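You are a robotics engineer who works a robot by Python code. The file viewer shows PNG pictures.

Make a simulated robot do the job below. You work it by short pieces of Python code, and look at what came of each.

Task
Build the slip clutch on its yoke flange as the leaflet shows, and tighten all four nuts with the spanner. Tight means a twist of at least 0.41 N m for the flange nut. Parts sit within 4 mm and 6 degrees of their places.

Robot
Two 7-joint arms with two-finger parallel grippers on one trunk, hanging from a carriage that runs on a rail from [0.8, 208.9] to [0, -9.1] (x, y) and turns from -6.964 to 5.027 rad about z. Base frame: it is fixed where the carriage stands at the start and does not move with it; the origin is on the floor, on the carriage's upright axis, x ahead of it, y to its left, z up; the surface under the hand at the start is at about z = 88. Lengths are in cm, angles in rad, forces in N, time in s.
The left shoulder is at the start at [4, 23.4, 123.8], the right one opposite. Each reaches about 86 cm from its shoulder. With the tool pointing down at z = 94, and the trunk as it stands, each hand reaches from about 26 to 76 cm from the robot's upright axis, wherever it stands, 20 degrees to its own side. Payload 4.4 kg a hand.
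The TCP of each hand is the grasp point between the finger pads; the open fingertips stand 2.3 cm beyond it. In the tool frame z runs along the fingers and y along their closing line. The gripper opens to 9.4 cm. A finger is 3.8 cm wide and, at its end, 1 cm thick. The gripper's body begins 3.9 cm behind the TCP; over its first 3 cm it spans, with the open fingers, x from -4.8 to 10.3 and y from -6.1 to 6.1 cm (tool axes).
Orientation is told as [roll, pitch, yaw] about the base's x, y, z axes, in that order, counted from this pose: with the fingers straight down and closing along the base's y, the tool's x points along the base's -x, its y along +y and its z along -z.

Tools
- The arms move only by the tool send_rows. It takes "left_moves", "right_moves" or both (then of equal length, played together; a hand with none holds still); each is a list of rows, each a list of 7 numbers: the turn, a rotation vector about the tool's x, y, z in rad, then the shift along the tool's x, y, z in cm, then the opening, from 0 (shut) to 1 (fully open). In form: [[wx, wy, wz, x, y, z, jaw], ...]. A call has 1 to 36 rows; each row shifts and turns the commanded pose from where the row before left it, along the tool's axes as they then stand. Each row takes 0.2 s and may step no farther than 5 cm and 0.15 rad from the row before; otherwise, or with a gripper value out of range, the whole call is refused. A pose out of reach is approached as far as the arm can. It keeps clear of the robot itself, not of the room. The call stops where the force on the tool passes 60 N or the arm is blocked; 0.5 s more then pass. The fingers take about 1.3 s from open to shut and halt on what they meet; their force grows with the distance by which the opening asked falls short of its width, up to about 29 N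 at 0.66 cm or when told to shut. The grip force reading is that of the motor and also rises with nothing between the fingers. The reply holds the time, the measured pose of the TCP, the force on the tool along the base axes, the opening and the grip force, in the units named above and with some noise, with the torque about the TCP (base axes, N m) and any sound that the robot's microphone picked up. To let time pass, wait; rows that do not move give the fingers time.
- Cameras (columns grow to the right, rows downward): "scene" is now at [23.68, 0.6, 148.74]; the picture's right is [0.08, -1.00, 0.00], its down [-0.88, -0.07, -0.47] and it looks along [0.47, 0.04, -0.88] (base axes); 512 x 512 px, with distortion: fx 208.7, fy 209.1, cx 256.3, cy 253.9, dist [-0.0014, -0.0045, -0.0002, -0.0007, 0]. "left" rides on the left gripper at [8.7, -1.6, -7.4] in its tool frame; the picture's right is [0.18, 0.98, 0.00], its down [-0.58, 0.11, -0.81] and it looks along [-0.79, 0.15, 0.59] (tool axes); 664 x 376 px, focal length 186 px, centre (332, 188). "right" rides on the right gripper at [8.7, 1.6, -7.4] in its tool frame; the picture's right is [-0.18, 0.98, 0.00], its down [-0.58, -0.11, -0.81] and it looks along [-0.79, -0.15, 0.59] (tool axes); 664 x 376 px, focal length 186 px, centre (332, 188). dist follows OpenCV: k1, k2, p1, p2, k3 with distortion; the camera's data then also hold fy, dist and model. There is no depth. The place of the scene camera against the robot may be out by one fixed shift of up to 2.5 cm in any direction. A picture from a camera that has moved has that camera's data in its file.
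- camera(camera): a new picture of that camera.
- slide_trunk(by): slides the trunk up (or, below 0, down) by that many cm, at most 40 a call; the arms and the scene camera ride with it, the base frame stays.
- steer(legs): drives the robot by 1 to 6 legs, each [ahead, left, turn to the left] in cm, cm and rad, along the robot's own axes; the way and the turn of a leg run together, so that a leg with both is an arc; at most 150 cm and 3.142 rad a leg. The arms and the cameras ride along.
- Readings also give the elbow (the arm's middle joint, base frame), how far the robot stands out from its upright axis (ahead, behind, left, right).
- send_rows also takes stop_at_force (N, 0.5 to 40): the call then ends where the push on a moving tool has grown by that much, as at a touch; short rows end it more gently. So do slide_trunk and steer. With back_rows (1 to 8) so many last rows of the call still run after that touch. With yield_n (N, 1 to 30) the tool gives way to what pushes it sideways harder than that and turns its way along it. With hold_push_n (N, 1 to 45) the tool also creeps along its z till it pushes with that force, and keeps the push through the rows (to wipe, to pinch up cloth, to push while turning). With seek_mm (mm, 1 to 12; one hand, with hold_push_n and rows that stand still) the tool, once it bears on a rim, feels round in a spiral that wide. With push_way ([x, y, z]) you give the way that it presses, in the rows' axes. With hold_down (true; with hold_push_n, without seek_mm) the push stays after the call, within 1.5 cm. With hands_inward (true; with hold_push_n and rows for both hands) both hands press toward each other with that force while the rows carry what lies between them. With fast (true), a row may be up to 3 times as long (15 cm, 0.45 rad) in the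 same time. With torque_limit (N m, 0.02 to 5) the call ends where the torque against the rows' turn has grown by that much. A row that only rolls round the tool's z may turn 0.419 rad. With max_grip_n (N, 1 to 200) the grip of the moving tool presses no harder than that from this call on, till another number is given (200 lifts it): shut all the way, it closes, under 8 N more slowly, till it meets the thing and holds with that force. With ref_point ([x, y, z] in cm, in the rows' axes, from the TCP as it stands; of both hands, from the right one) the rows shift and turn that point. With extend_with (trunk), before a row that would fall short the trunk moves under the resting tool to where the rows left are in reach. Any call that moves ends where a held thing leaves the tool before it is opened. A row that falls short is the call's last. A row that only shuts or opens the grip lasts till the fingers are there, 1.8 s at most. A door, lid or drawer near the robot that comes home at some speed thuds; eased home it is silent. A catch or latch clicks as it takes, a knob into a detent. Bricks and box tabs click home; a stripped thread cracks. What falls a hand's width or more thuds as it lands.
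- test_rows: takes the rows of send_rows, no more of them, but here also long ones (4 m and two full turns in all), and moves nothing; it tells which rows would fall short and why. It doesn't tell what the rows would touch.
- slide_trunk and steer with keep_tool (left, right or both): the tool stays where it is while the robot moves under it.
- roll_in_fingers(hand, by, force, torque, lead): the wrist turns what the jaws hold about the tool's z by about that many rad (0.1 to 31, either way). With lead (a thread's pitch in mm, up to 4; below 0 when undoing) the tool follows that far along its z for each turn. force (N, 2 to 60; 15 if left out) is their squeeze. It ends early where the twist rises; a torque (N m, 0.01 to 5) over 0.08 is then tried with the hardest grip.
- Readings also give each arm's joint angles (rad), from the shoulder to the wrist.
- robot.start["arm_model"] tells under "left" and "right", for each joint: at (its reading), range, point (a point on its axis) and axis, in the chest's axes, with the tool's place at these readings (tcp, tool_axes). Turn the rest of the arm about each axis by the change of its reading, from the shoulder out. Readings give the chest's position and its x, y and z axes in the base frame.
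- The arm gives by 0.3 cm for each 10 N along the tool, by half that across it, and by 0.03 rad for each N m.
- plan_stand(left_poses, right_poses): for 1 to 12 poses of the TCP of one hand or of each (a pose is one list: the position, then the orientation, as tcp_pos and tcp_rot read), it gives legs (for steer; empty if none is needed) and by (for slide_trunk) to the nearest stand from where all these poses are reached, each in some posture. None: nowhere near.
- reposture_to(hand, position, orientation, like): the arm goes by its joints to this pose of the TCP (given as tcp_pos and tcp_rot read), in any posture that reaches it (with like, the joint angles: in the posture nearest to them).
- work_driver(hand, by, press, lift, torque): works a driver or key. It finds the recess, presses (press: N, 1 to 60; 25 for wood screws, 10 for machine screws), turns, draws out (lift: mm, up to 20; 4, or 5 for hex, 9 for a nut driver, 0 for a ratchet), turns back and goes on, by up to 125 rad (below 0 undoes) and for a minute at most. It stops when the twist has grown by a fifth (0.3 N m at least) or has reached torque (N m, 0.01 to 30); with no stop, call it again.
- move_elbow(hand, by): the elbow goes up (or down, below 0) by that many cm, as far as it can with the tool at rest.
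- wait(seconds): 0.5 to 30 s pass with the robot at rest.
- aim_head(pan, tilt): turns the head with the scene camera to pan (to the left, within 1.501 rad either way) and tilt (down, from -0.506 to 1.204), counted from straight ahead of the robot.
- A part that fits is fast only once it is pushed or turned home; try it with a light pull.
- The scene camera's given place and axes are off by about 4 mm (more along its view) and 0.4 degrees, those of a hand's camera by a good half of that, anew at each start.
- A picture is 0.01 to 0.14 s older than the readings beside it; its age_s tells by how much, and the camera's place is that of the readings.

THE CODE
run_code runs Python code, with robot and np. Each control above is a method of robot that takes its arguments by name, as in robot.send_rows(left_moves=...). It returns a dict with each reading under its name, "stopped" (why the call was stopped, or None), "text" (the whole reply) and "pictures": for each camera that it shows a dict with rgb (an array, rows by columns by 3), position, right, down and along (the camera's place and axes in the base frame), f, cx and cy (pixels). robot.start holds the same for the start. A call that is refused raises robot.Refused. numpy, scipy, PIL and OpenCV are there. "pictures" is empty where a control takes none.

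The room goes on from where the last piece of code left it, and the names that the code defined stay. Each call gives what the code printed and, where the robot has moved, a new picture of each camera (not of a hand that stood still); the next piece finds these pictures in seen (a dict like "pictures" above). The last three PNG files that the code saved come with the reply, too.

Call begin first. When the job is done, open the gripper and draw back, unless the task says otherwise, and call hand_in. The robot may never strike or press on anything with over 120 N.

Request:
begin()

```text
The code runs in /workdir/runs/start0.
time_s: 0.0
left_tcp_pos: [49.36, 28.76, 123.55]
left_tcp_rot: [-0.001, -0.001, -0.002]
left_wrist_force: [0.6, 0.1, 0.4]
left_torque: [0.03, 0.0, -0.03]
left_width: 9.39
left_gripper_force: 0.1
left_joint angles: [1.588, 0.89, -1.129, 1.81, -1.443, 2.011, -2.19]
left_elbow: [29.97, 50.68, 125.47]
right_tcp_pos: [61.9, -11.02, 126.27]
right_tcp_rot: [0.001, 0.001, 0.001]
right_wrist_force: [-0.5, -0.3, -0.7]
right_torque: [0.0, -0.01, 0.0]
right_width: 9.39
right_gripper_force: 0.1
right_joint angles: [1.682, 0.293, -1.178, 1.155, -1.646, 2.002, -2.276]
right_elbow: [40.39, -31.58, 129.01]
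trunk travel left (down, up): [-37.5, 39.5]
robot x, y, heading: [-0.14, -0.07, 0.002]
stands out: [67.4, 9.4, 58.8, 39.8]
chest position: [-0.09, -0.06, 123.87]
chest axes: [[1.0, 0.0, 0.0], [0.0, 1.0, 0.0], [0.0, 0.0, 1.0]]
head pan, tilt: [0.077, 1.077]
at 0 s; pictures: scene, right, left
```

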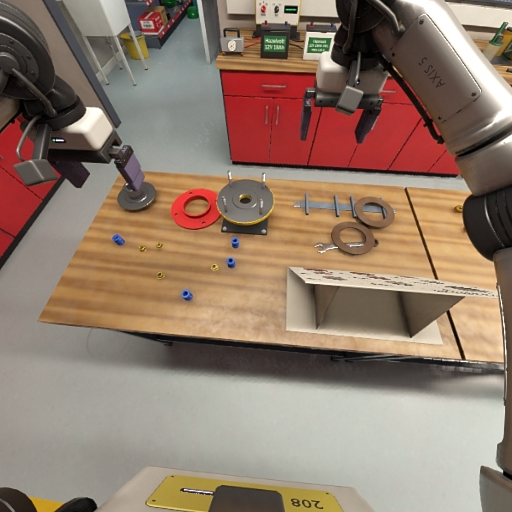

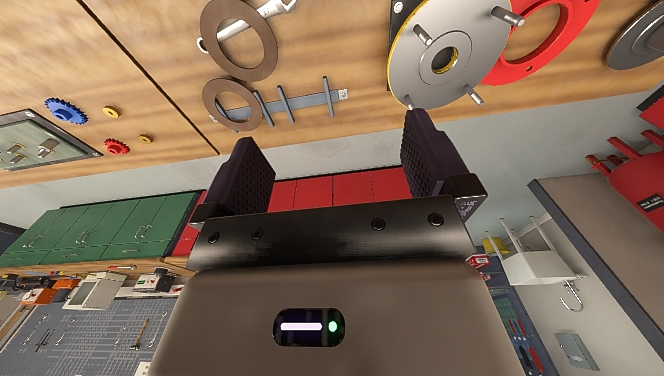

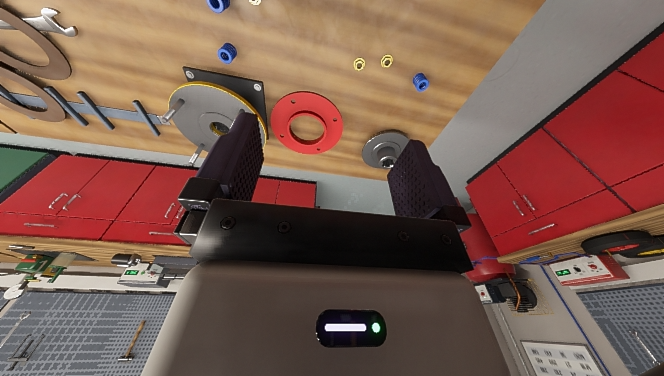

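```python
from PIL import Image
import cv2, json
print(robot.start.keys())
print(robot.start['arm_model'])
for k,p in robot.start['pictures'].items():
    print(k,{a:(b if a!='rgb' else b.shape) for a,b in p.items()})
def save(img,name,crop=None,s=1):
    a=img['rgb'] if isinstance(img,dict) else img
    if crop: a=a[crop[1]:crop[3],crop[0]:crop[2]]
    a=cv2.resize(np.ascontiguousarray(a),None,fx=s,fy=s,interpolation=cv2.INTER_CUBIC)
    Image.fromarray(a).save(name)
P=robot.start['pictures']
save(P['scene'],'a.png',(90,150,300,320),5)
save(P['scene'],'b.png',(270,170,512,370),4)
```

```text
dict_keys(['stopped', 'text', 'time_s', 'left_tcp_pos', 'left_tcp_rot', 'left_wrist_force', 'left_torque', 'left_width', 'left_gripper_force', 'left_joint angles', 'left_elbow', 'right_tcp_pos', 'right_tcp_rot', 'right_wrist_force', 'right_torque', 'right_width', 'right_gripper_force', 'right_joint angles', 'right_elbow', 'trunk travel left (down, up)', 'robot x, y, heading', 'stands out', 'chest position', 'chest axes', 'head pan, tilt', 'pictures', 'arm_model'])
{'left': {'at': [1.58895, 0.89029, -1.1287, 1.80903, -1.44304, 2.00992, -2.19091], 'range': [[-1.15192, 2.96706], [-0.40143, 2.56563], [-2.56563, 2.56563], [0.03491, 2.51327], [-2.86234, 2.86234], [-2.00713, 2.00713], [-3.00197, 3.00197]], 'point': [[4.0, 16.14, 0.0], [4.0, 23.43, 0.0], [11.07, 32.17, 0.13], [29.73, 50.76, 1.81], [37.64, 45.04, 6.6], [49.3, 28.74, 16.01], [49.3, 28.74, 10.51]], 'axis': [[0.0, -1.0, 0.0], [-0.0182, 0.0, 0.9998], [-0.6291, -0.7772, -0.0114], [0.3488, -0.2692, -0.8977], [-0.5265, 0.7361, -0.4253], [0.8134, 0.5817, -0.0002], [0.0, 0.0002, 1.0]], 'slides': [False, False, False, False, False, False, False], 'tcp': [49.29, 28.74, -0.19], 'tool_axes': [[-1.0, -0.0007, 0.0], [-0.0007, 1.0, -0.0002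], [0.0, -0.0002, -1.0]]}, 'right': {'at': [1.68162, 0.29374, -1.17792, 1.15523, -1.64654, 2.00207, -2.27573], 'range': [[-1.15192, 2.96706], [-0.40143, 2.56563], [-2.56563, 2.56563], [0.03491, 2.51327], [-2.86234, 2.86234], [-2.00713, 2.00713], [-3.00197, 3.00197]], 'point': [[4.0, -16.14, 0.0], [4.0, -23.44, 0.0], [14.69, -26.69, 1.19], [40.33, -31.51, 5.25], [48.89, -26.24, 9.39], [61.92, -10.92, 18.64], [61.92, -10.92, 13.14]], 'axis': [[0.0, -1.0, 0.0], [0.1107, 0.0, -0.9939], [0.9513, -0.2895, 0.1059], [-0.2124, -0.3665, 0.9059], [0.5884, 0.6922, 0.418], [-0.7619, 0.6477, -0.0002], [0.0001, -0.0001, -1.0]], 'slides': [False, False, False, False, False, False, False], 'tcp': [61.92, -10.93, 2.44], 'tool_axes': [[-1.0, -0.0003, -0.0001], [-0.0003, 1.0, -0.0001], [0.0001, -0.0001, -1.0]]}}
scene {'position': array([ 23.68,   0.6 , 148.74]), 'right': array([ 0.0768, -0.997 ,  0.    ]), 'down': array([-0.8781, -0.0677, -0.4736]), 'along': array([ 0.4722,  0.0364, -0.8807]), 'f': 208.7, 'cx': 256.3, 'cy': 253.9, 'fy': 209.1, 'dist': array([-0.0014, -0.0045, -0.0002, -0.0007,  0.    ]), 'model': 'radial', 'age_s': 0.089, 'rgb': (512, 512, 3)}
right {'position': array([ 53.24,  -9.32, 133.6 ]), 'right': array([ 0.185 ,  0.9828, -0.0015]), 'down': array([ 0.5826, -0.1084,  0.8056]), 'along': array([ 0.7914, -0.1499, -0.5925]), 'f': 186.5, 'cx': 332.0, 'cy': 188.0, 'age_s': 0.085, 'rgb': (376, 664, 3)}
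left {'position': array([ 40.48,  27.14, 130.94]), 'right': array([-0.1855,  0.9827, -0.0015]), 'down': array([0.5805, 0.1108, 0.8067]), 'along': array([ 0.7929,  0.1488, -0.591 ]), 'f': 186.5, 'cx': 332.0, 'cy': 188.0, 'age_s': 0.094, 'rgb': (376, 664, 3)}
at 0 s; pictures: a.png, b.png
```

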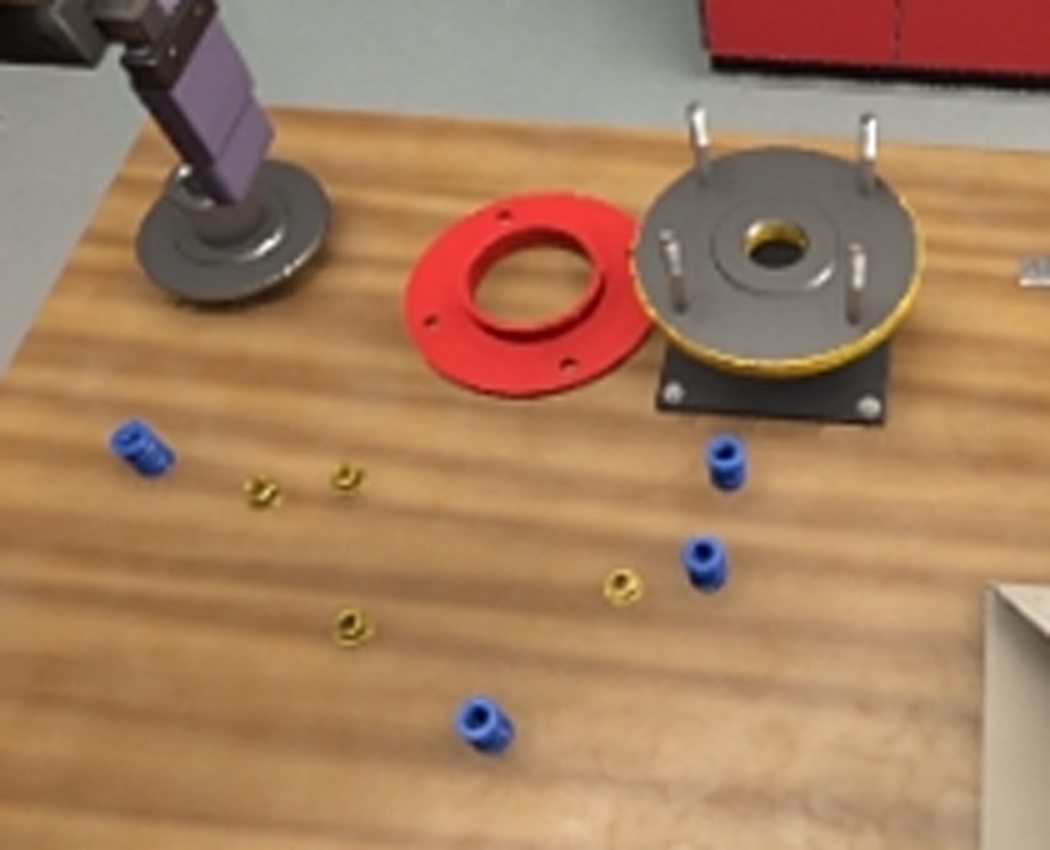

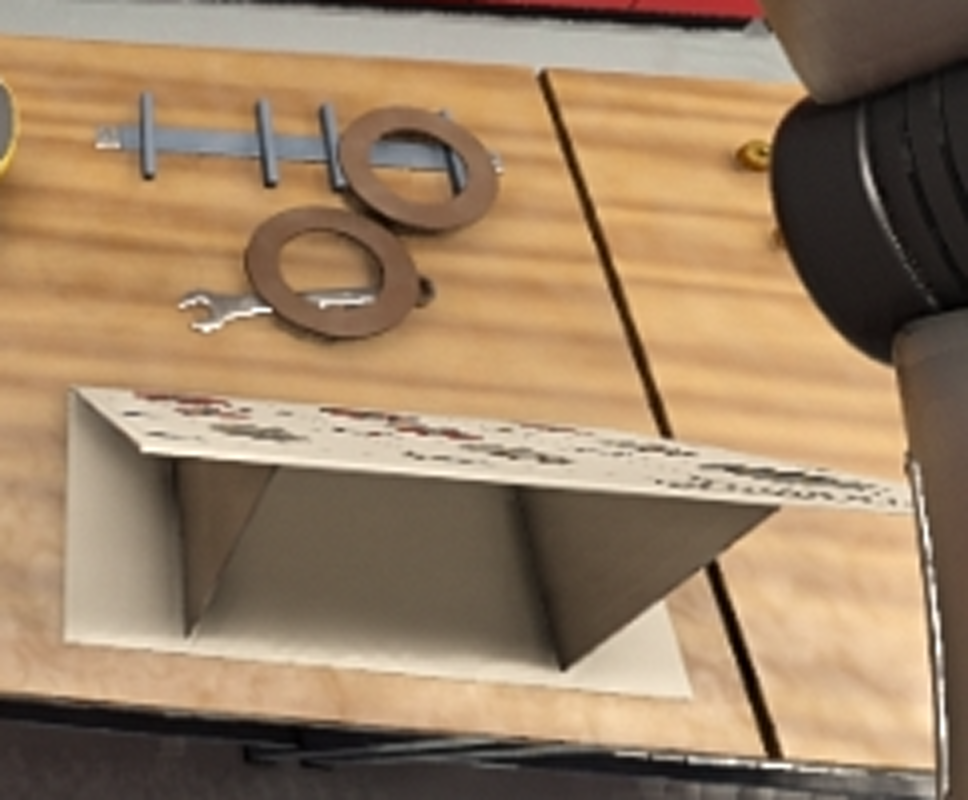

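```python
from scipy.spatial.transform import Rotation as Rot
R0=np.diag([-1.,1,-1])
def rpy2R(r): return Rot.from_euler('xyz',r).as_matrix()@R0
def R2rpy(R): return Rot.from_matrix(R@R0).as_euler('xyz')
def ray(p,u,v):
    if 'dist' in p:
        K=np.array([[p['f'],0,p['cx']],[0,p.get('fy',p['f']),p['cy']],[0,0,1]])
        x,y=cv2.undistortPoints(np.array([[[u,v]]],float),K,np.array(p['dist']))[0,0]
    else:
        x=(u-p['cx'])/p['f']; y=(v-p['cy'])/p['f']
    d=p['along']+x*p['right']+y*p['down']
    return np.array(p['position']),d/np.linalg.norm(d)
def onz(p,u,v,z):
    o,d=ray(p,u,v); return o+d*(z-o[2])/d[2]
def proj(p,X):
    X=np.atleast_2d(X)-p['position']
    c=np.stack([X@p['right'],X@p['down'],X@p['along']],1)
    x=c[:,0]/c[:,2]; y=c[:,1]/c[:,2]
    if 'dist' in p:
        k1,k2,p1,p2,k3=p['dist']; r2=x*x+y*y; k=1+k1*r2+k2*r2*r2
        x,y=x*k+2*p1*x*y+p2*(r2+2*x*x), y*k+p1*(r2+2*y*y)+2*p2*x*y
    return np.stack([p['cx']+p['f']*x,p['cy']+p.get('fy',p['f'])*y],1)
def tri(obs):
    A=np.zeros((3,3));b=np.zeros(3);L=[]
    for p,u,v in obs:
        o,d=ray(p,u,v);M=np.eye(3)-np.outer(d,d);A+=M;b+=M@o;L.append((M,o))
    X=np.linalg.solve(A,b)
    return X,[round(float(np.linalg.norm(M@(X-o))),3) for M,o in L]
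np.set_printoptions(precision=3,suppress=True,linewidth=160)
s=P['scene']
for n,(u,v) in dict(c1=(287,267),c2=(286,330),c3=(443,344),plate=(244,232),red=(196,209),hub=(137,197),d1=(353,238),d2=(375,212),span=(320,248),rack=(297,204),tl=(122,172),bl=(38,321),sp1=(120,242),sp2=(235,245),sp3=(231,265),sp4=(188,297),n1=(142,248),n2=(159,245),n3=(160,275),n4=(214,267)).items():
    print(n,onz(s,u,v,88))
print(tri([(s,245,199),(P['right'],445,59),(P['left'],219,129)]))
print(tri([(s,297,204),(P['right'],343,94)]))
print(tri([(s,159,245),(P['left'],359,64)]))
print(tri([(s,142,248),(P['left'],386,62)]))
```

```text
c1 [52.267 -7.043 88.   ]
c2 [33.1   -6.917 88.   ]
c3 [ 32.632 -49.284  88.   ]
plate [64.58   8.072 88.   ]
red [73.463 27.019 88.   ]
hub [77.59  51.068 88.   ]
d1 [ 65.003 -29.681  88.   ]
d2 [ 77.194 -39.475  88.   ]
span [ 60.126 -18.045  88.   ]
rack [ 78.814 -10.636  88.   ]
tl [90.709 62.201 88.   ]
bl [29.99  63.101 88.   ]
sp1 [57.257 49.788 88.   ]
sp2 [59.094 10.553 88.   ]
sp3 [51.593 10.902 88.   ]
sp4 [40.199 22.243 88.   ]
n1 [55.534 41.507 88.   ]
n2 [57.117 36.164 88.   ]
n3 [46.454 32.616 88.   ]
n4 [50.477 16.224 88.   ]
(array([69.665,  7.636, 97.393]), [1.075, 0.753, 0.467])
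(array([ 74.371, -10.313,  92.592]), [0.583, 0.583])
(array([54.51 , 34.438, 91.401]), [0.757, 0.757])
(array([52.934, 39.152, 91.91 ]), [0.611, 0.611])
at 0 s; pictures: none, as the robot has not moved
```

```python
S={'r':robot.start}
def upd(r):
    S['r']=r; return r
def pose(h):
    r=S['r']; return np.array(r[h+'_tcp_pos'],float),rpy2R(r[h+'_tcp_rot'])
JAW={'left':1.0,'right':1.0}
def mkrows(p0,Ra,p1,Rb,jaw,step=4.5,rstep=0.14,nmin=1):
    rv=Rot.from_matrix(Ra.T@Rb).as_rotvec()
    n=int(max(nmin,np.ceil(np.linalg.norm(p1-p0)/step),np.ceil(np.linalg.norm(rv)/rstep)))
    rows=[];R=Ra.copy();dR=Rot.from_rotvec(rv/n).as_matrix()
    for i in range(n):
        rows.append([*(rv/n),*(R.T@((p1-p0)/n)),jaw]); R=R@dR
    return [[float(x) for x in r] for r in rows]
def brief(h=None):
    r=S['r']
    for k in ([h] if h else ['left','right']):
        print(k,'p',np.array(r[k+'_tcp_pos']),'r',np.array(r[k+'_tcp_rot']),'F',r[k+'_wrist_force'],'T',r[k+'_torque'],'w',r[k+'_width'],'g',r[k+'_gripper_force'],'q',np.round(r[k+'_joint angles'],2),'t',r['time_s'],'STOP '+str(r['stopped']) if r['stopped'] else '')
def send(h,rows,**kw):
    r=None
    for i in range(0,len(rows),36):
        r=upd(robot.send_rows(**{h+'_moves':rows[i:i+36]},**kw))
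        if r['stopped']: break
    return r
def path(h,wps,jaw=None,step=4.5,rstep=0.14):
    p,R=pose(h);rows=[]
    if jaw is None: jaw=JAW[h]
    for q,Q in wps:
        q=p if q is None else np.array(q,float); Q=R if Q is None else (rpy2R(Q) if np.shape(Q)==(3,) else Q)
        rows+=mkrows(p,R,q,Q,jaw,step,rstep);p,R=q,Q
    return rows
def go(h,p=None,R=None,jaw=None,step=4.5,rstep=0.14,quiet=False,**kw):
    if jaw is not None: JAW[h]=jaw
    r=send(h,path(h,[(p,R)],None,step,rstep),**kw)
    if not quiet or r['stopped']: brief(h)
    return r
def test(h,wps):
    rows=path(h,wps,None,50,1.0)
    r=robot.test_rows(**{h+'_moves':rows}); print(r['text']); return r
test('right',[((62,-20,126),(0,0,1.5)),((62,-26,120),(0,0,3.1))])
test('right',[((62,-20,126),(0,0,-1.5)),((62,-26,120),(0,0,-3.1))])
print(robot.plan_stand(right_poses=[[58,-28,110,0,-0.4,3.14]])['text'])
print(robot.plan_stand(right_poses=[[58,-28,110,0,0,3.14]])['text'])
```

```text
right hand would fall short: row 1, 2, 3, 4 (row 1: joint 6, 7 at its end (1 is at the shoulder); short by 0.0 cm and 0.052 rad; another posture of the arm reaches the last pose; with extend_with the robot looks for a place from which the rows are in reach)
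every row is in reach
legs: [[0.0, 0.0, 0.262]]
by: 0.0
legs: []
by: 0.0
at 0 s; pictures: scene
```

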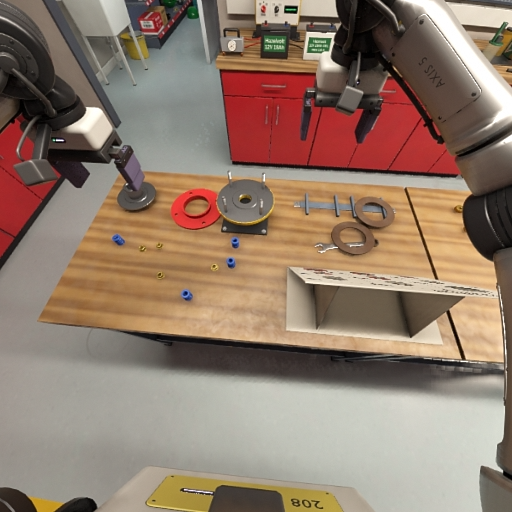

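```python
r=send('right',path('right',[((64,-20,126),(0,0,-1.5)),((64,-26,120),(0,0,-3.1))]))
brief('right'); print(r['text'])
p=robot.camera(camera='right')['pictures']['right']
save(p,'a.png',(132,0,532,230),3)
```

```text
right p [ 63.85 -25.9  120.13] r [ 0.    -0.001 -3.102] F [0.5, -0.3, -0.2] T [-0.04, 0.0, 0.01] w 9.39 g 0.1 q [ 1.84  0.6  -1.69  1.2  -1.38  1.68  0.57] t 5.1 
time_s: 5.1
left_tcp_pos: [49.36, 28.76, 123.55]
left_tcp_rot: [-0.001, -0.001, -0.002]
left_wrist_force: [-0.4, -0.3, 1.2]
left_torque: [0.02, -0.01, 0.0]
left_width: 9.39
left_gripper_force: 0.1
left_joint angles: [1.588, 0.89, -1.129, 1.81, -1.443, 2.009, -2.19]
left_elbow: [29.97, 50.68, 125.47]
right_tcp_pos: [63.85, -25.9, 120.13]
right_tcp_rot: [0.0, -0.001, -3.102]
right_wrist_force: [0.5, -0.3, -0.2]
right_torque: [-0.04, 0.0, 0.01]
right_width: 9.39
right_gripper_force: 0.1
right_joint angles: [1.838, 0.595, -1.688, 1.204, -1.375, 1.682, 0.569]
right_elbow: [35.32, -41.91, 132.15]
right joints allow a turn about the tool's z of: [2.443, -3.491]
trunk travel left (down, up): [-37.5, 39.5]
robot x, y, heading: [-0.14, -0.07, 0.002]
stands out: [75.6, 9.4, 58.8, 49.2]
chest position: [-0.09, -0.06, 123.91]
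chest axes: [[1.0, 0.0, 0.0], [0.0, 1.0, 0.0], [0.0, 0.0, 1.0]]
head pan, tilt: [0.077, 1.077]
at 5 s; pictures: scene, right, a.png
```

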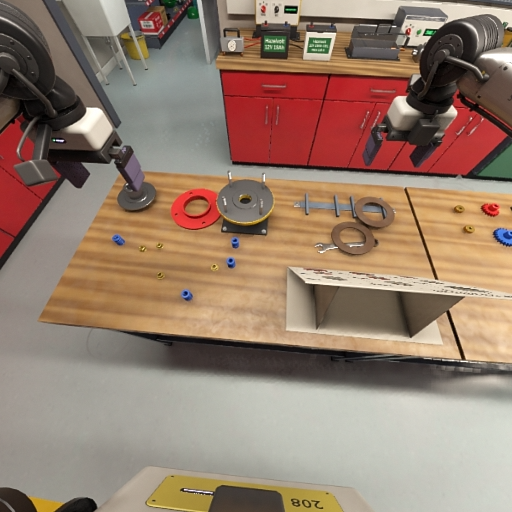

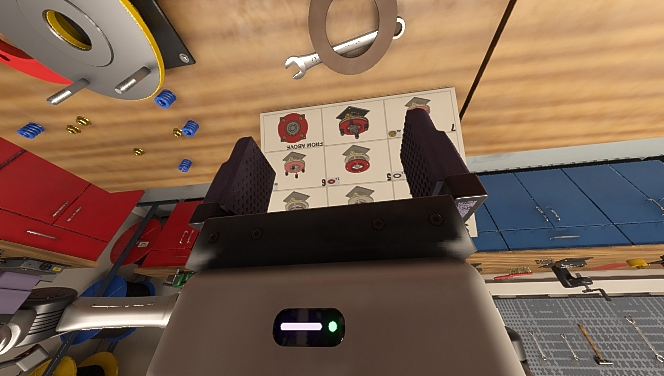

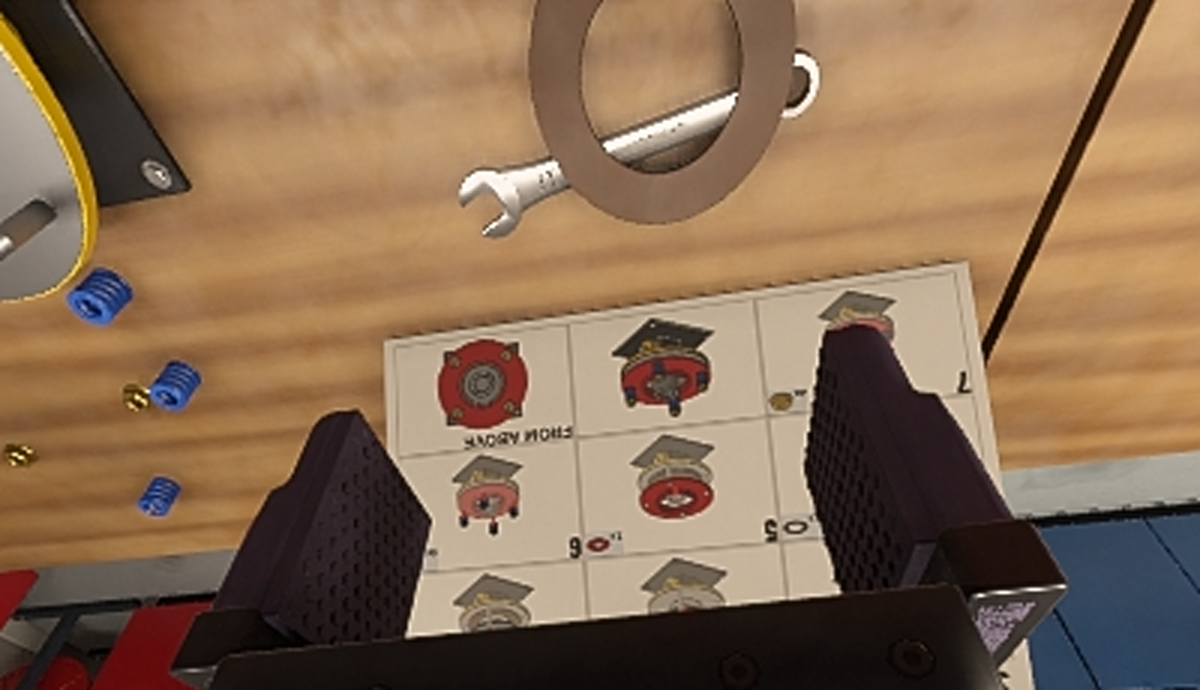

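```python
pL0=p
test('right',[((58,-26,117),(0,-0.5,-3.0))])
go('right',(58,-26,117),(0,-0.5,-3.0))
p=robot.camera(camera='right')['pictures']['right']
def saver(img,name,crop=None,s=1):
    a=img['rgb']
    if crop: a=a[crop[1]:crop[3],crop[0]:crop[2]]
    save(a[::-1,::-1],name,None,s)
saver(p,'a.png',(132,0,532,230),3)
pL1=p
```

```text
every row is in reach
right p [ 57.88 -26.18 117.08] r [ 0.    -0.499 -2.996] F [-0.3, -0.1, -0.3] T [0.01, -0.02, -0.01] w 9.39 g 0.0 q [ 1.86  0.54 -1.9   1.16 -1.06  1.96  0.46] t 6.3
at 6 s; pictures: scene, right, a.png
```

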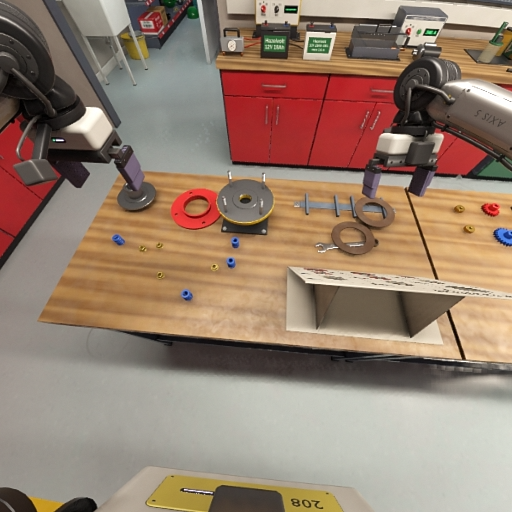

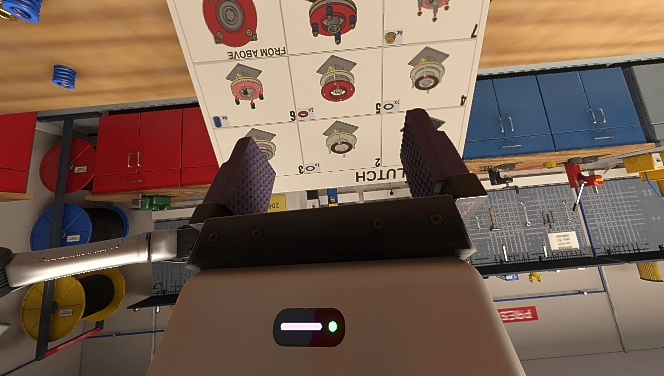

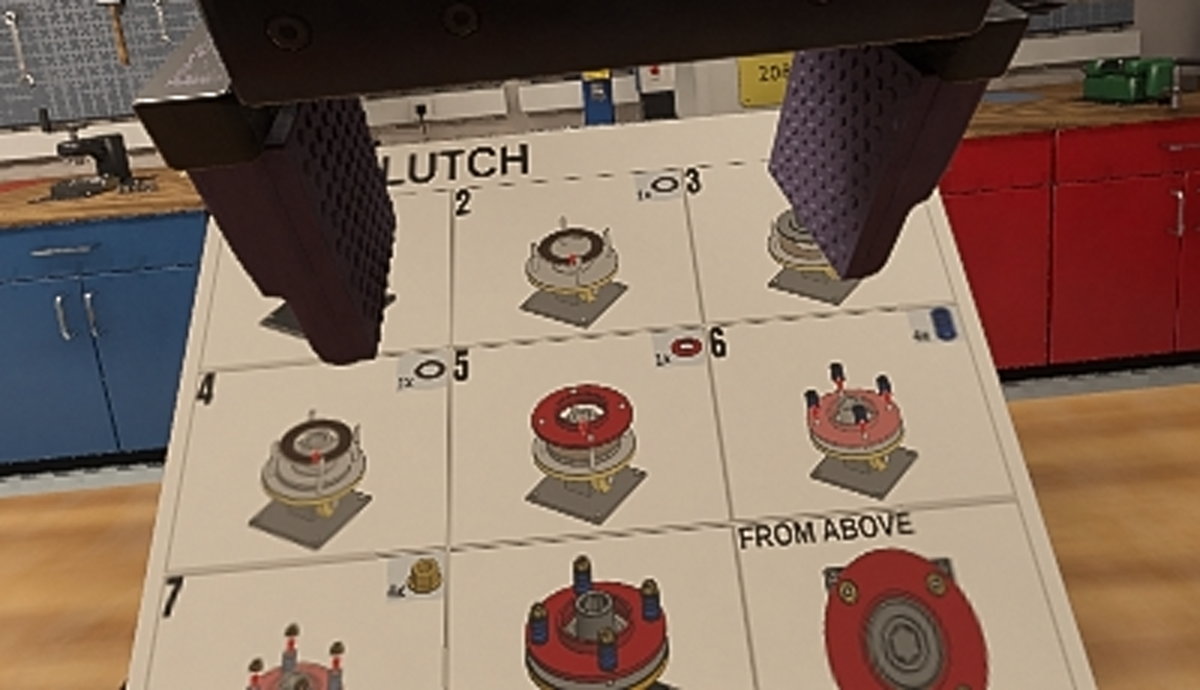

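```python
def a0(x,y): return (132+x/3,y/3)
def a1(x,y): return (532-x/3,230-y/3)
# grid crossings
A=tri([(pL0,*a0(578,437)),(pL1,*a1(733,524))]);print(A)
B=tri([(pL0,*a0(768,417)),(pL1,*a1(447,550))]);print(B)
C=tri([(pL0,*a0(585,560)),(pL1,*a1(706,326))]);print(C)
D=tri([(pL0,*a0(781,540)),(pL1,*a1(450,349))]);print(D)
print(tri([(pL0,*a0(100,295)),(pL1,63,76)]))
print(tri([(pL0,*a0(178,385)),(pL1,63,76)]))
print(tri([(pL0,*a0(160,495)),(pL1,63,76)]))
print(tri([(pL0,*a0(157,175)),(P['left'],190,74),(P['right'],398,7)]))
print(tri([(pL0,*a0(157,175)),(P['right'],398,7)]))
```

```text
(array([ 47.904, -22.024,  98.307]), [0.139, 0.139])
(array([ 45.908, -35.135,  96.323]), [0.106, 0.106])
(array([ 42.103, -21.608, 104.355]), [0.131, 0.131])
(array([ 42.543, -34.808, 104.575]), [0.122, 0.122])
(array([ 67.265, -18.878, 116.462]), [2.356, 2.356])
(array([ 61.868, -11.736, 110.79 ]), [1.399, 1.399])
(array([40.092, 20.065, 90.52 ]), [0.011, 0.011])
(array([63.188,  0.915, 88.361]), [0.37, 0.061, 0.425])
(array([63.16 ,  0.954, 88.253]), [0.396, 0.396])
at 6 s; pictures: none, as the robot has not moved
```

```python
Ln=np.array([0.857,0,0.515]);Lup=np.array([-0.515,0,0.857]);L0=np.array([42.3,-28,104.5])
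CAM={'left':np.array([8.7,-1.6,-7.4]),'right':np.array([8.7,1.6,-7.4])}
def rect(p,c,ex,ey,w,h,ppc):
    # ex: picture right, ey: picture down (world), c centre
    W,H=int(w*ppc),int(h*ppc)
    xs=(np.arange(W)-W/2)/ppc;ys=(np.arange(H)-H/2)/ppc
    X=np.array(c)+xs[None,:,None]*np.array(ex)+ys[:,None,None]*np.array(ey)
    uv=proj(p,X.reshape(-1,3)).reshape(H,W,2).astype(np.float32)
    return cv2.remap(p['rgb'],uv[...,0],uv[...,1],cv2.INTER_CUBIC)
def cam(h): 
    return robot.camera(camera=h)['pictures'][h]
RL=rpy2R((0,-0.5,-3.0))
def lview(y,up,d=18):
    c=L0+Lup*up; c[1]=y
    return c,c+Ln*d-RL@CAM['right']
wps=[(lview(y,u)[1],RL) for u in (4.5,-4.5,-13) for y in (-41,-28,-15)]
print([w[0] for w in wps]); test('right',wps)
```

```text
[array([ 44.112, -40.994, 115.303]), array([ 44.112, -27.994, 115.303]), array([ 44.112, -14.994, 115.303]), array([ 48.747, -40.994, 107.59 ]), array([ 48.747, -27.994, 107.59 ]), array([ 48.747, -14.994, 107.59 ]), array([ 53.124, -40.994, 100.306]), array([ 53.124, -27.994, 100.306]), array([ 53.124, -14.994, 100.306])]
every row is in reach
at 6 s; pictures: scene
```

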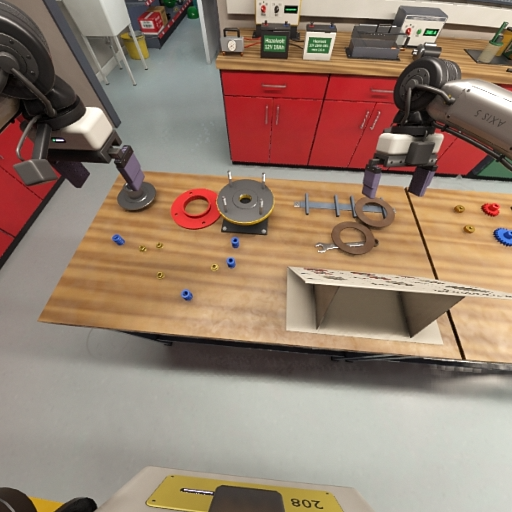

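```python
upd(robot.slide_trunk(by=8)); brief()
LV={}
def lrow(u,ys):
    out=[]
    for y in ys:
        c,t=lview(y,u,19); go('right',t,RL,step=3); print(S['r']['right_elbow'])
        if S['r']['stopped']: break
        p=cam('right');LV[(y,u)]=p
        out.append((y,rect(p,c,[0,1,0],-Lup,15,12,40)))
    return np.hstack([o for y,o in sorted(out,key=lambda a:a[0])])
save(lrow(4.5,(-41,-28,-15)),'a.png')
```

```text
left p [ 49.17  28.71 131.6 ] r [-0.001 -0.001 -0.002] F [0.3, 0.6, 0.9] T [-0.02, -0.01, 0.03] w 9.39 g 0.0 q [ 1.58  0.89 -1.13  1.81 -1.44  2.01 -2.19] t 7.9 
right p [ 58.02 -26.12 124.87] r [ 0.001 -0.499 -2.999] F [0.1, -0.2, -0.2] T [0.05, 0.01, 0.03] w 9.39 g 0.1 q [ 1.86  0.53 -1.92  1.16 -1.05  1.95  0.46] t 7.9 
right p [ 44.96 -41.03 115.94] r [ 0.    -0.497 -2.996] F [0.1, -0.1, -1.0] T [0.01, 0.04, 0.01] w 9.39 g 0.1 q [ 1.91  1.05 -2.09  1.69 -1.22  1.79  0.43] t 10.0 
[24.2, -54.4, 137.55]
right p [ 45.03 -28.1  115.79] r [ 0.004 -0.498 -3.008] F [0.5, 0.0, -0.8] T [-0.01, 0.01, -0.01] w 9.39 g 0.0 q [ 1.88  0.83 -2.05  1.78 -1.09  1.67  0.71] t 11.5 
[30.57, -49.44, 138.75]
right p [ 44.88 -14.75 115.82] r [-0.003 -0.507 -2.994] F [-0.8, 0.5, 1.1] T [-0.01, 0.02, -0.01] w 9.39 g 0.0 q [ 1.83  0.55 -1.98  1.76 -0.98  1.57  0.92] t 12.9 
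[36.38, -40.85, 139.31]
at 13 s; pictures: scene, right, left, a.png
```

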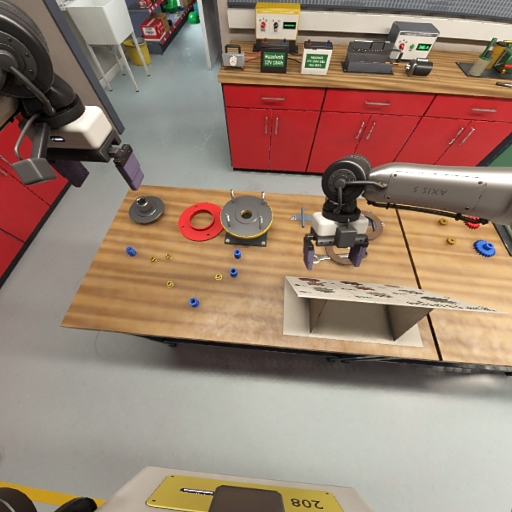

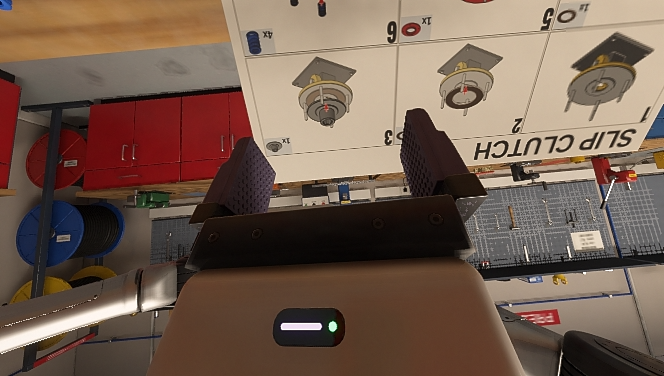

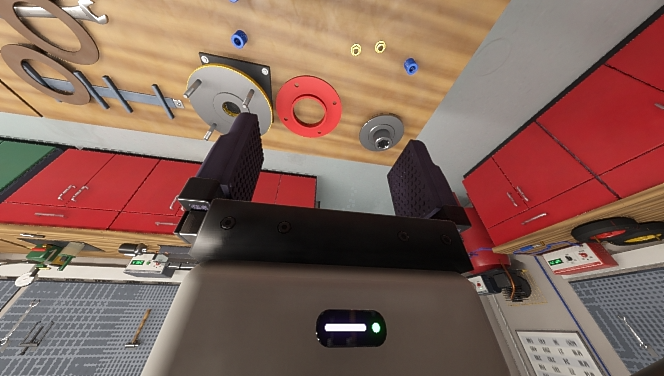

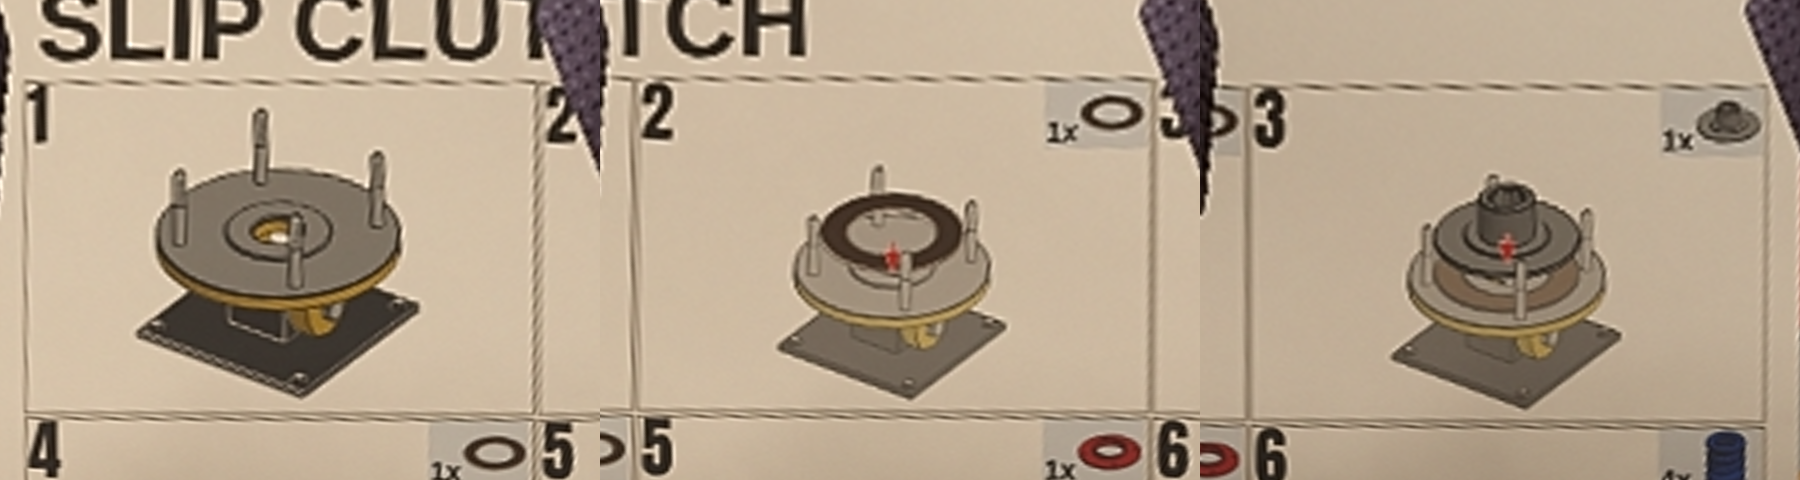

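```python
save(lrow(-4.5,(-15,-28,-41)),'a.png')
save(lrow(-13,(-41,-28,-15)),'b.png')
```

```text
right p [ 49.56 -15.22 107.99] r [ 0.002 -0.497 -3.006] F [-0.3, -0.5, 0.7] T [-0.01, -0.01, -0.02] w 9.39 g 0.0 q [ 1.69  0.47 -2.03  1.53 -1.07  1.51  0.78] t 14.1 
[38.66, -38.02, 134.49]
right p [ 49.76 -27.88 107.8 ] r [-0.001 -0.497 -2.995] F [0.0, 0.6, -0.6] T [0.02, 0.01, -0.03] w 9.39 g 0.1 q [ 1.71  0.72 -2.07  1.56 -1.16  1.57  0.58] t 15.6 
[33.97, -46.02, 134.31]
right p [ 49.47 -41.15 108.27] r [-0.003 -0.501 -3.005] F [-0.1, -0.1, -0.1] T [0.01, 0.01, -0.02] w 9.39 g 0.0 q [ 1.73  0.91 -2.1   1.45 -1.25  1.65  0.32] t 17.0 
[29.02, -50.92, 134.69]
right p [ 54.25 -41.01 100.94] r [ 0.005 -0.5   -2.997] F [0.0, 0.3, -0.8] T [-0.05, -0.02, 0.01] w 9.39 g 0.0 q [ 1.54  0.74 -2.09  1.13 -1.26  1.58  0.17] t 18.1 
[33.55, -46.66, 130.02]
right p [ 53.78 -27.87 100.88] r [-0.001 -0.495 -3.002] F [1.2, -0.2, -0.2] T [0.03, 0.04, 0.0] w 9.39 g 0.0 q [ 1.53  0.59 -2.05  1.27 -1.21  1.53  0.45] t 19.6 
[36.44, -42.11, 129.72]
right p [ 53.67 -15.36 101.1 ] r [-0.001 -0.507 -3.004] F [0.4, 0.6, -0.6] T [0.0, 0.01, -0.02] w 9.39 g 0.0 q [ 1.52  0.38 -1.98  1.26 -1.15  1.54  0.65] t 21.0 
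[39.99, -34.68, 128.14]
at 21 s; pictures: scene, right, a.png, b.png
```

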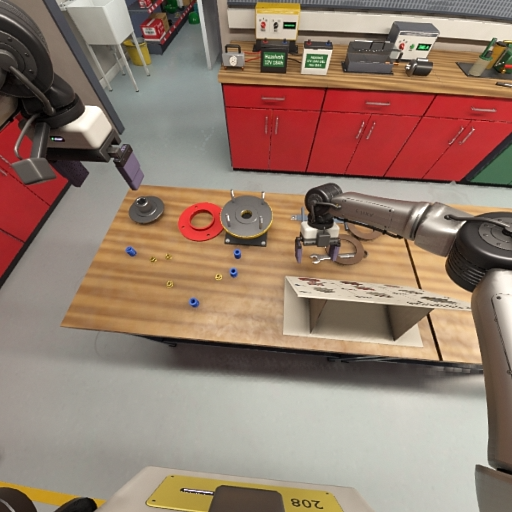

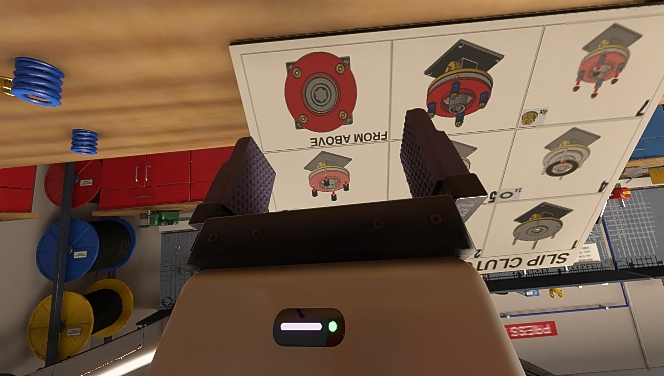

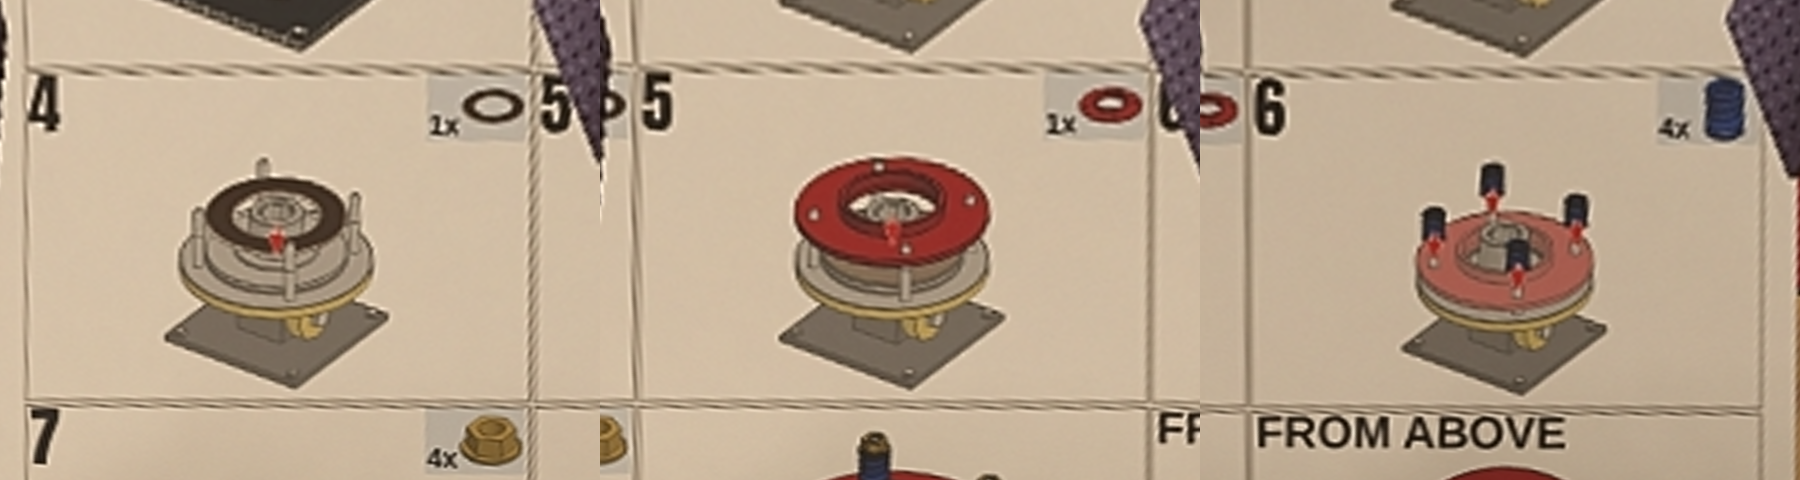

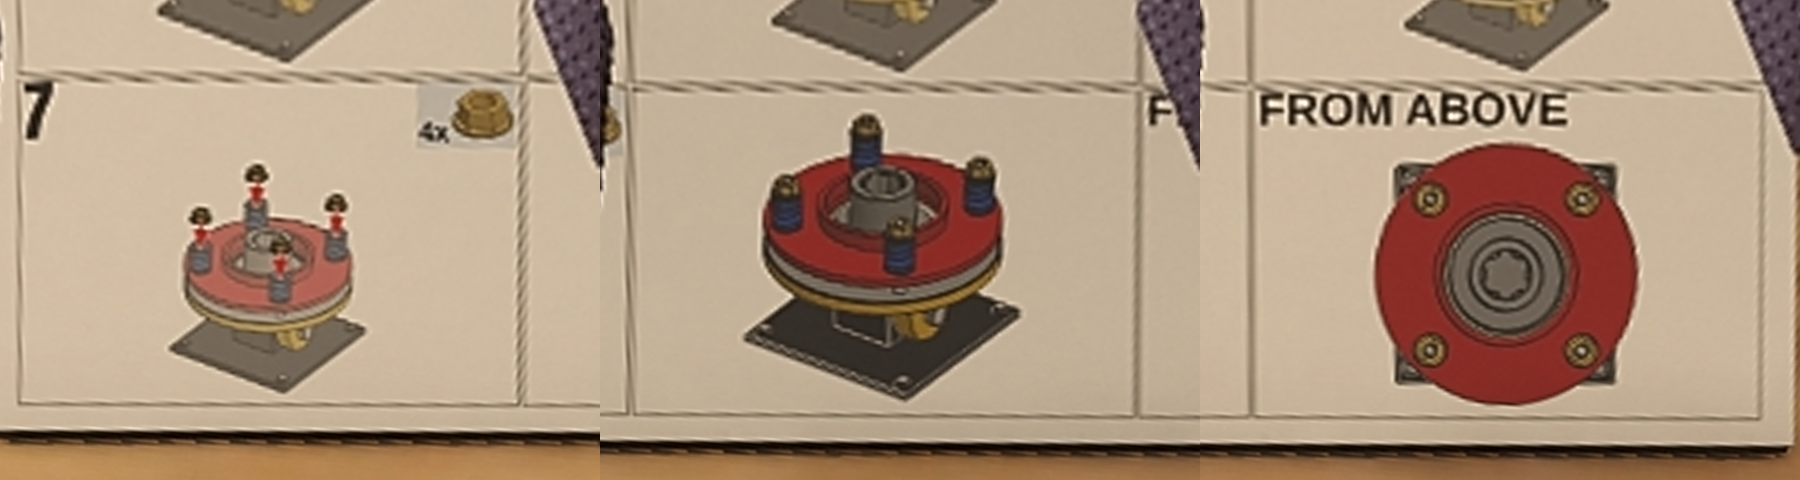

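```python
go('right',(58,-20,110),RL,quiet=True)
V={}
go('right',(70,-27,104),(0,0,-3.0)); V['d_a']=cam('right'); save(V['d_a'],'a.png',None,2)
go('right',(66,-26,104),(0,0,-1.57)); V['d_b']=cam('right'); save(V['d_b'],'b.png',None,2)
go('right',(58,-26,104),(0,0,0)) if False else None
```

```text
right p [ 69.91 -27.02 103.94] r [ 0.007  0.005 -2.996] F [-0.8, -0.9, -0.2] T [-0.02, 0.0, -0.02] w 9.39 g 0.0 q [ 1.54  0.4  -1.95  0.81 -1.33  1.27  0.23] t 23.5 
right p [ 66.02 -25.69 104.03] r [ 0.     0.001 -1.572] F [-0.1, -1.0, 0.2] T [0.0, 0.02, 0.0] w 9.39 g 0.1 q [ 1.54  0.52 -1.89  1.09 -1.44  1.27 -1.02] t 26.2
at 26 s; pictures: scene, right, a.png, b.png
```

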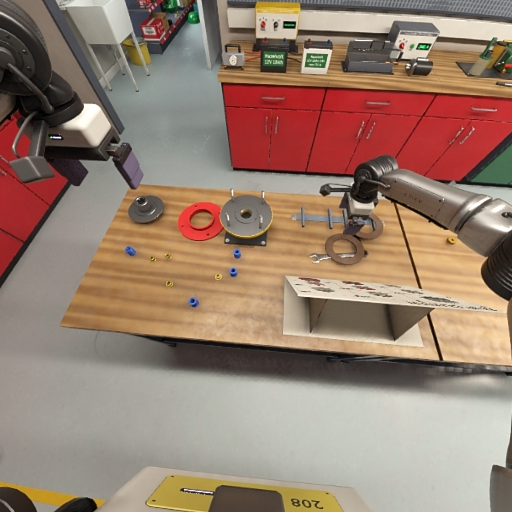

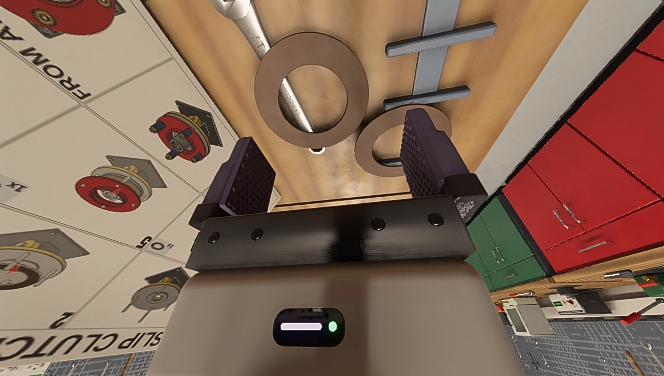

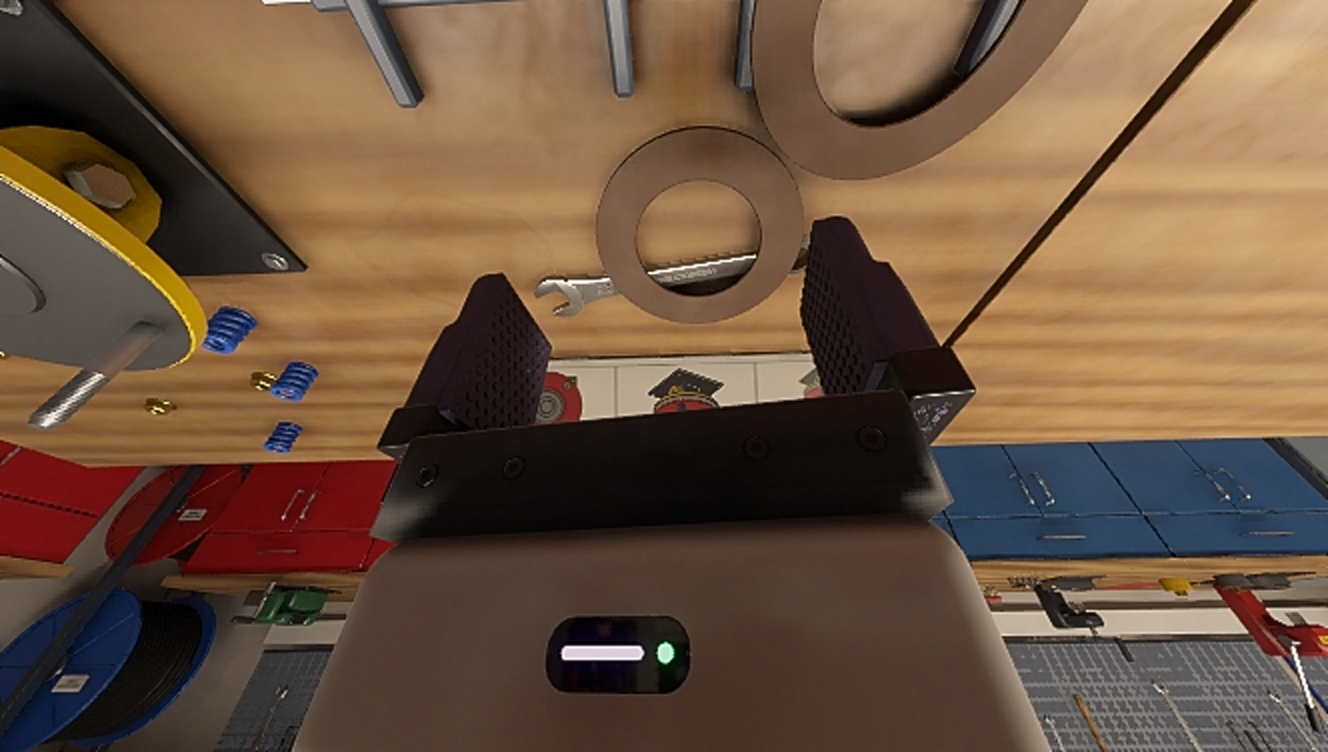

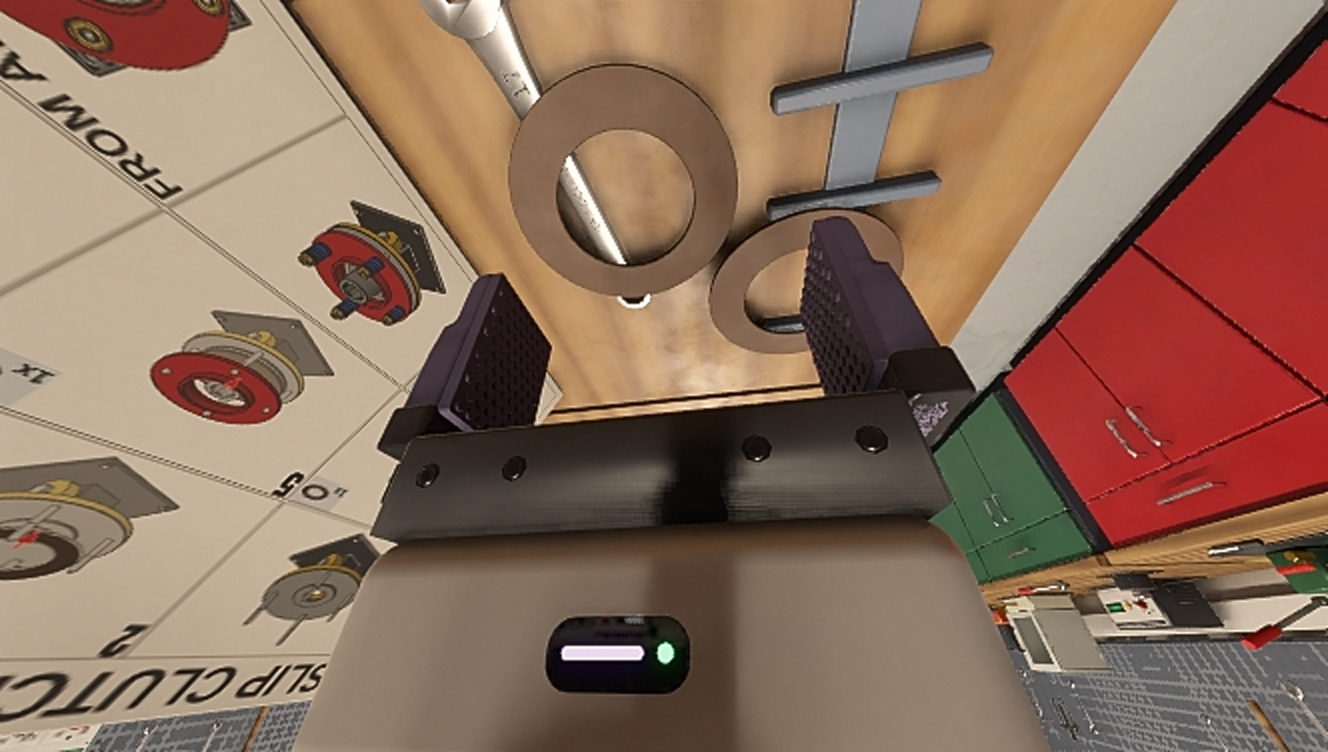

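```python
go('right',(76,-36,104),(0,0,-1.57)); V['d_c']=cam('right'); save(V['d_c'],'a.png',(130,0,530,220),3)
go('right',(74,-38,104),(0,0,-0.3)); V['d_d']=cam('right'); save(V['d_d'],'b.png',(130,0,530,220),3)
go('right',(63,-28,104),(0,0,-0.1)); V['d_e']=cam('right'); save(V['d_e'],'c.png',(130,0,530,220),3)
```

```text
right p [ 72.7  -32.79 103.96] r [-0.003  0.004 -1.573] F [0.7, -0.2, -0.6] T [0.01, 0.02, 0.03] w 9.39 g 0.1 q [ 1.43  0.23 -1.77  0.22 -1.37  1.39 -1.59] t 27.6 
right p [ 72.61 -33.18 103.95] r [-0.001  0.003 -1.443] F [0.3, -0.5, -0.1] T [-0.01, 0.03, 0.0] w 9.39 g 0.1 q [ 1.42  0.23 -1.73  0.19 -1.4   1.39 -1.74] t 28.5 
right p [ 62.8  -28.02 104.04] r [-0.001 -0.006 -0.096] F [-0.8, -0.6, 0.6] T [0.01, 0.0, -0.02] w 9.39 g 0.1 q [ 1.54  0.64 -1.86  1.27 -1.5   1.27 -2.42] t 30.9
at 31 s; pictures: scene, right, a.png, b.png, c.png
```

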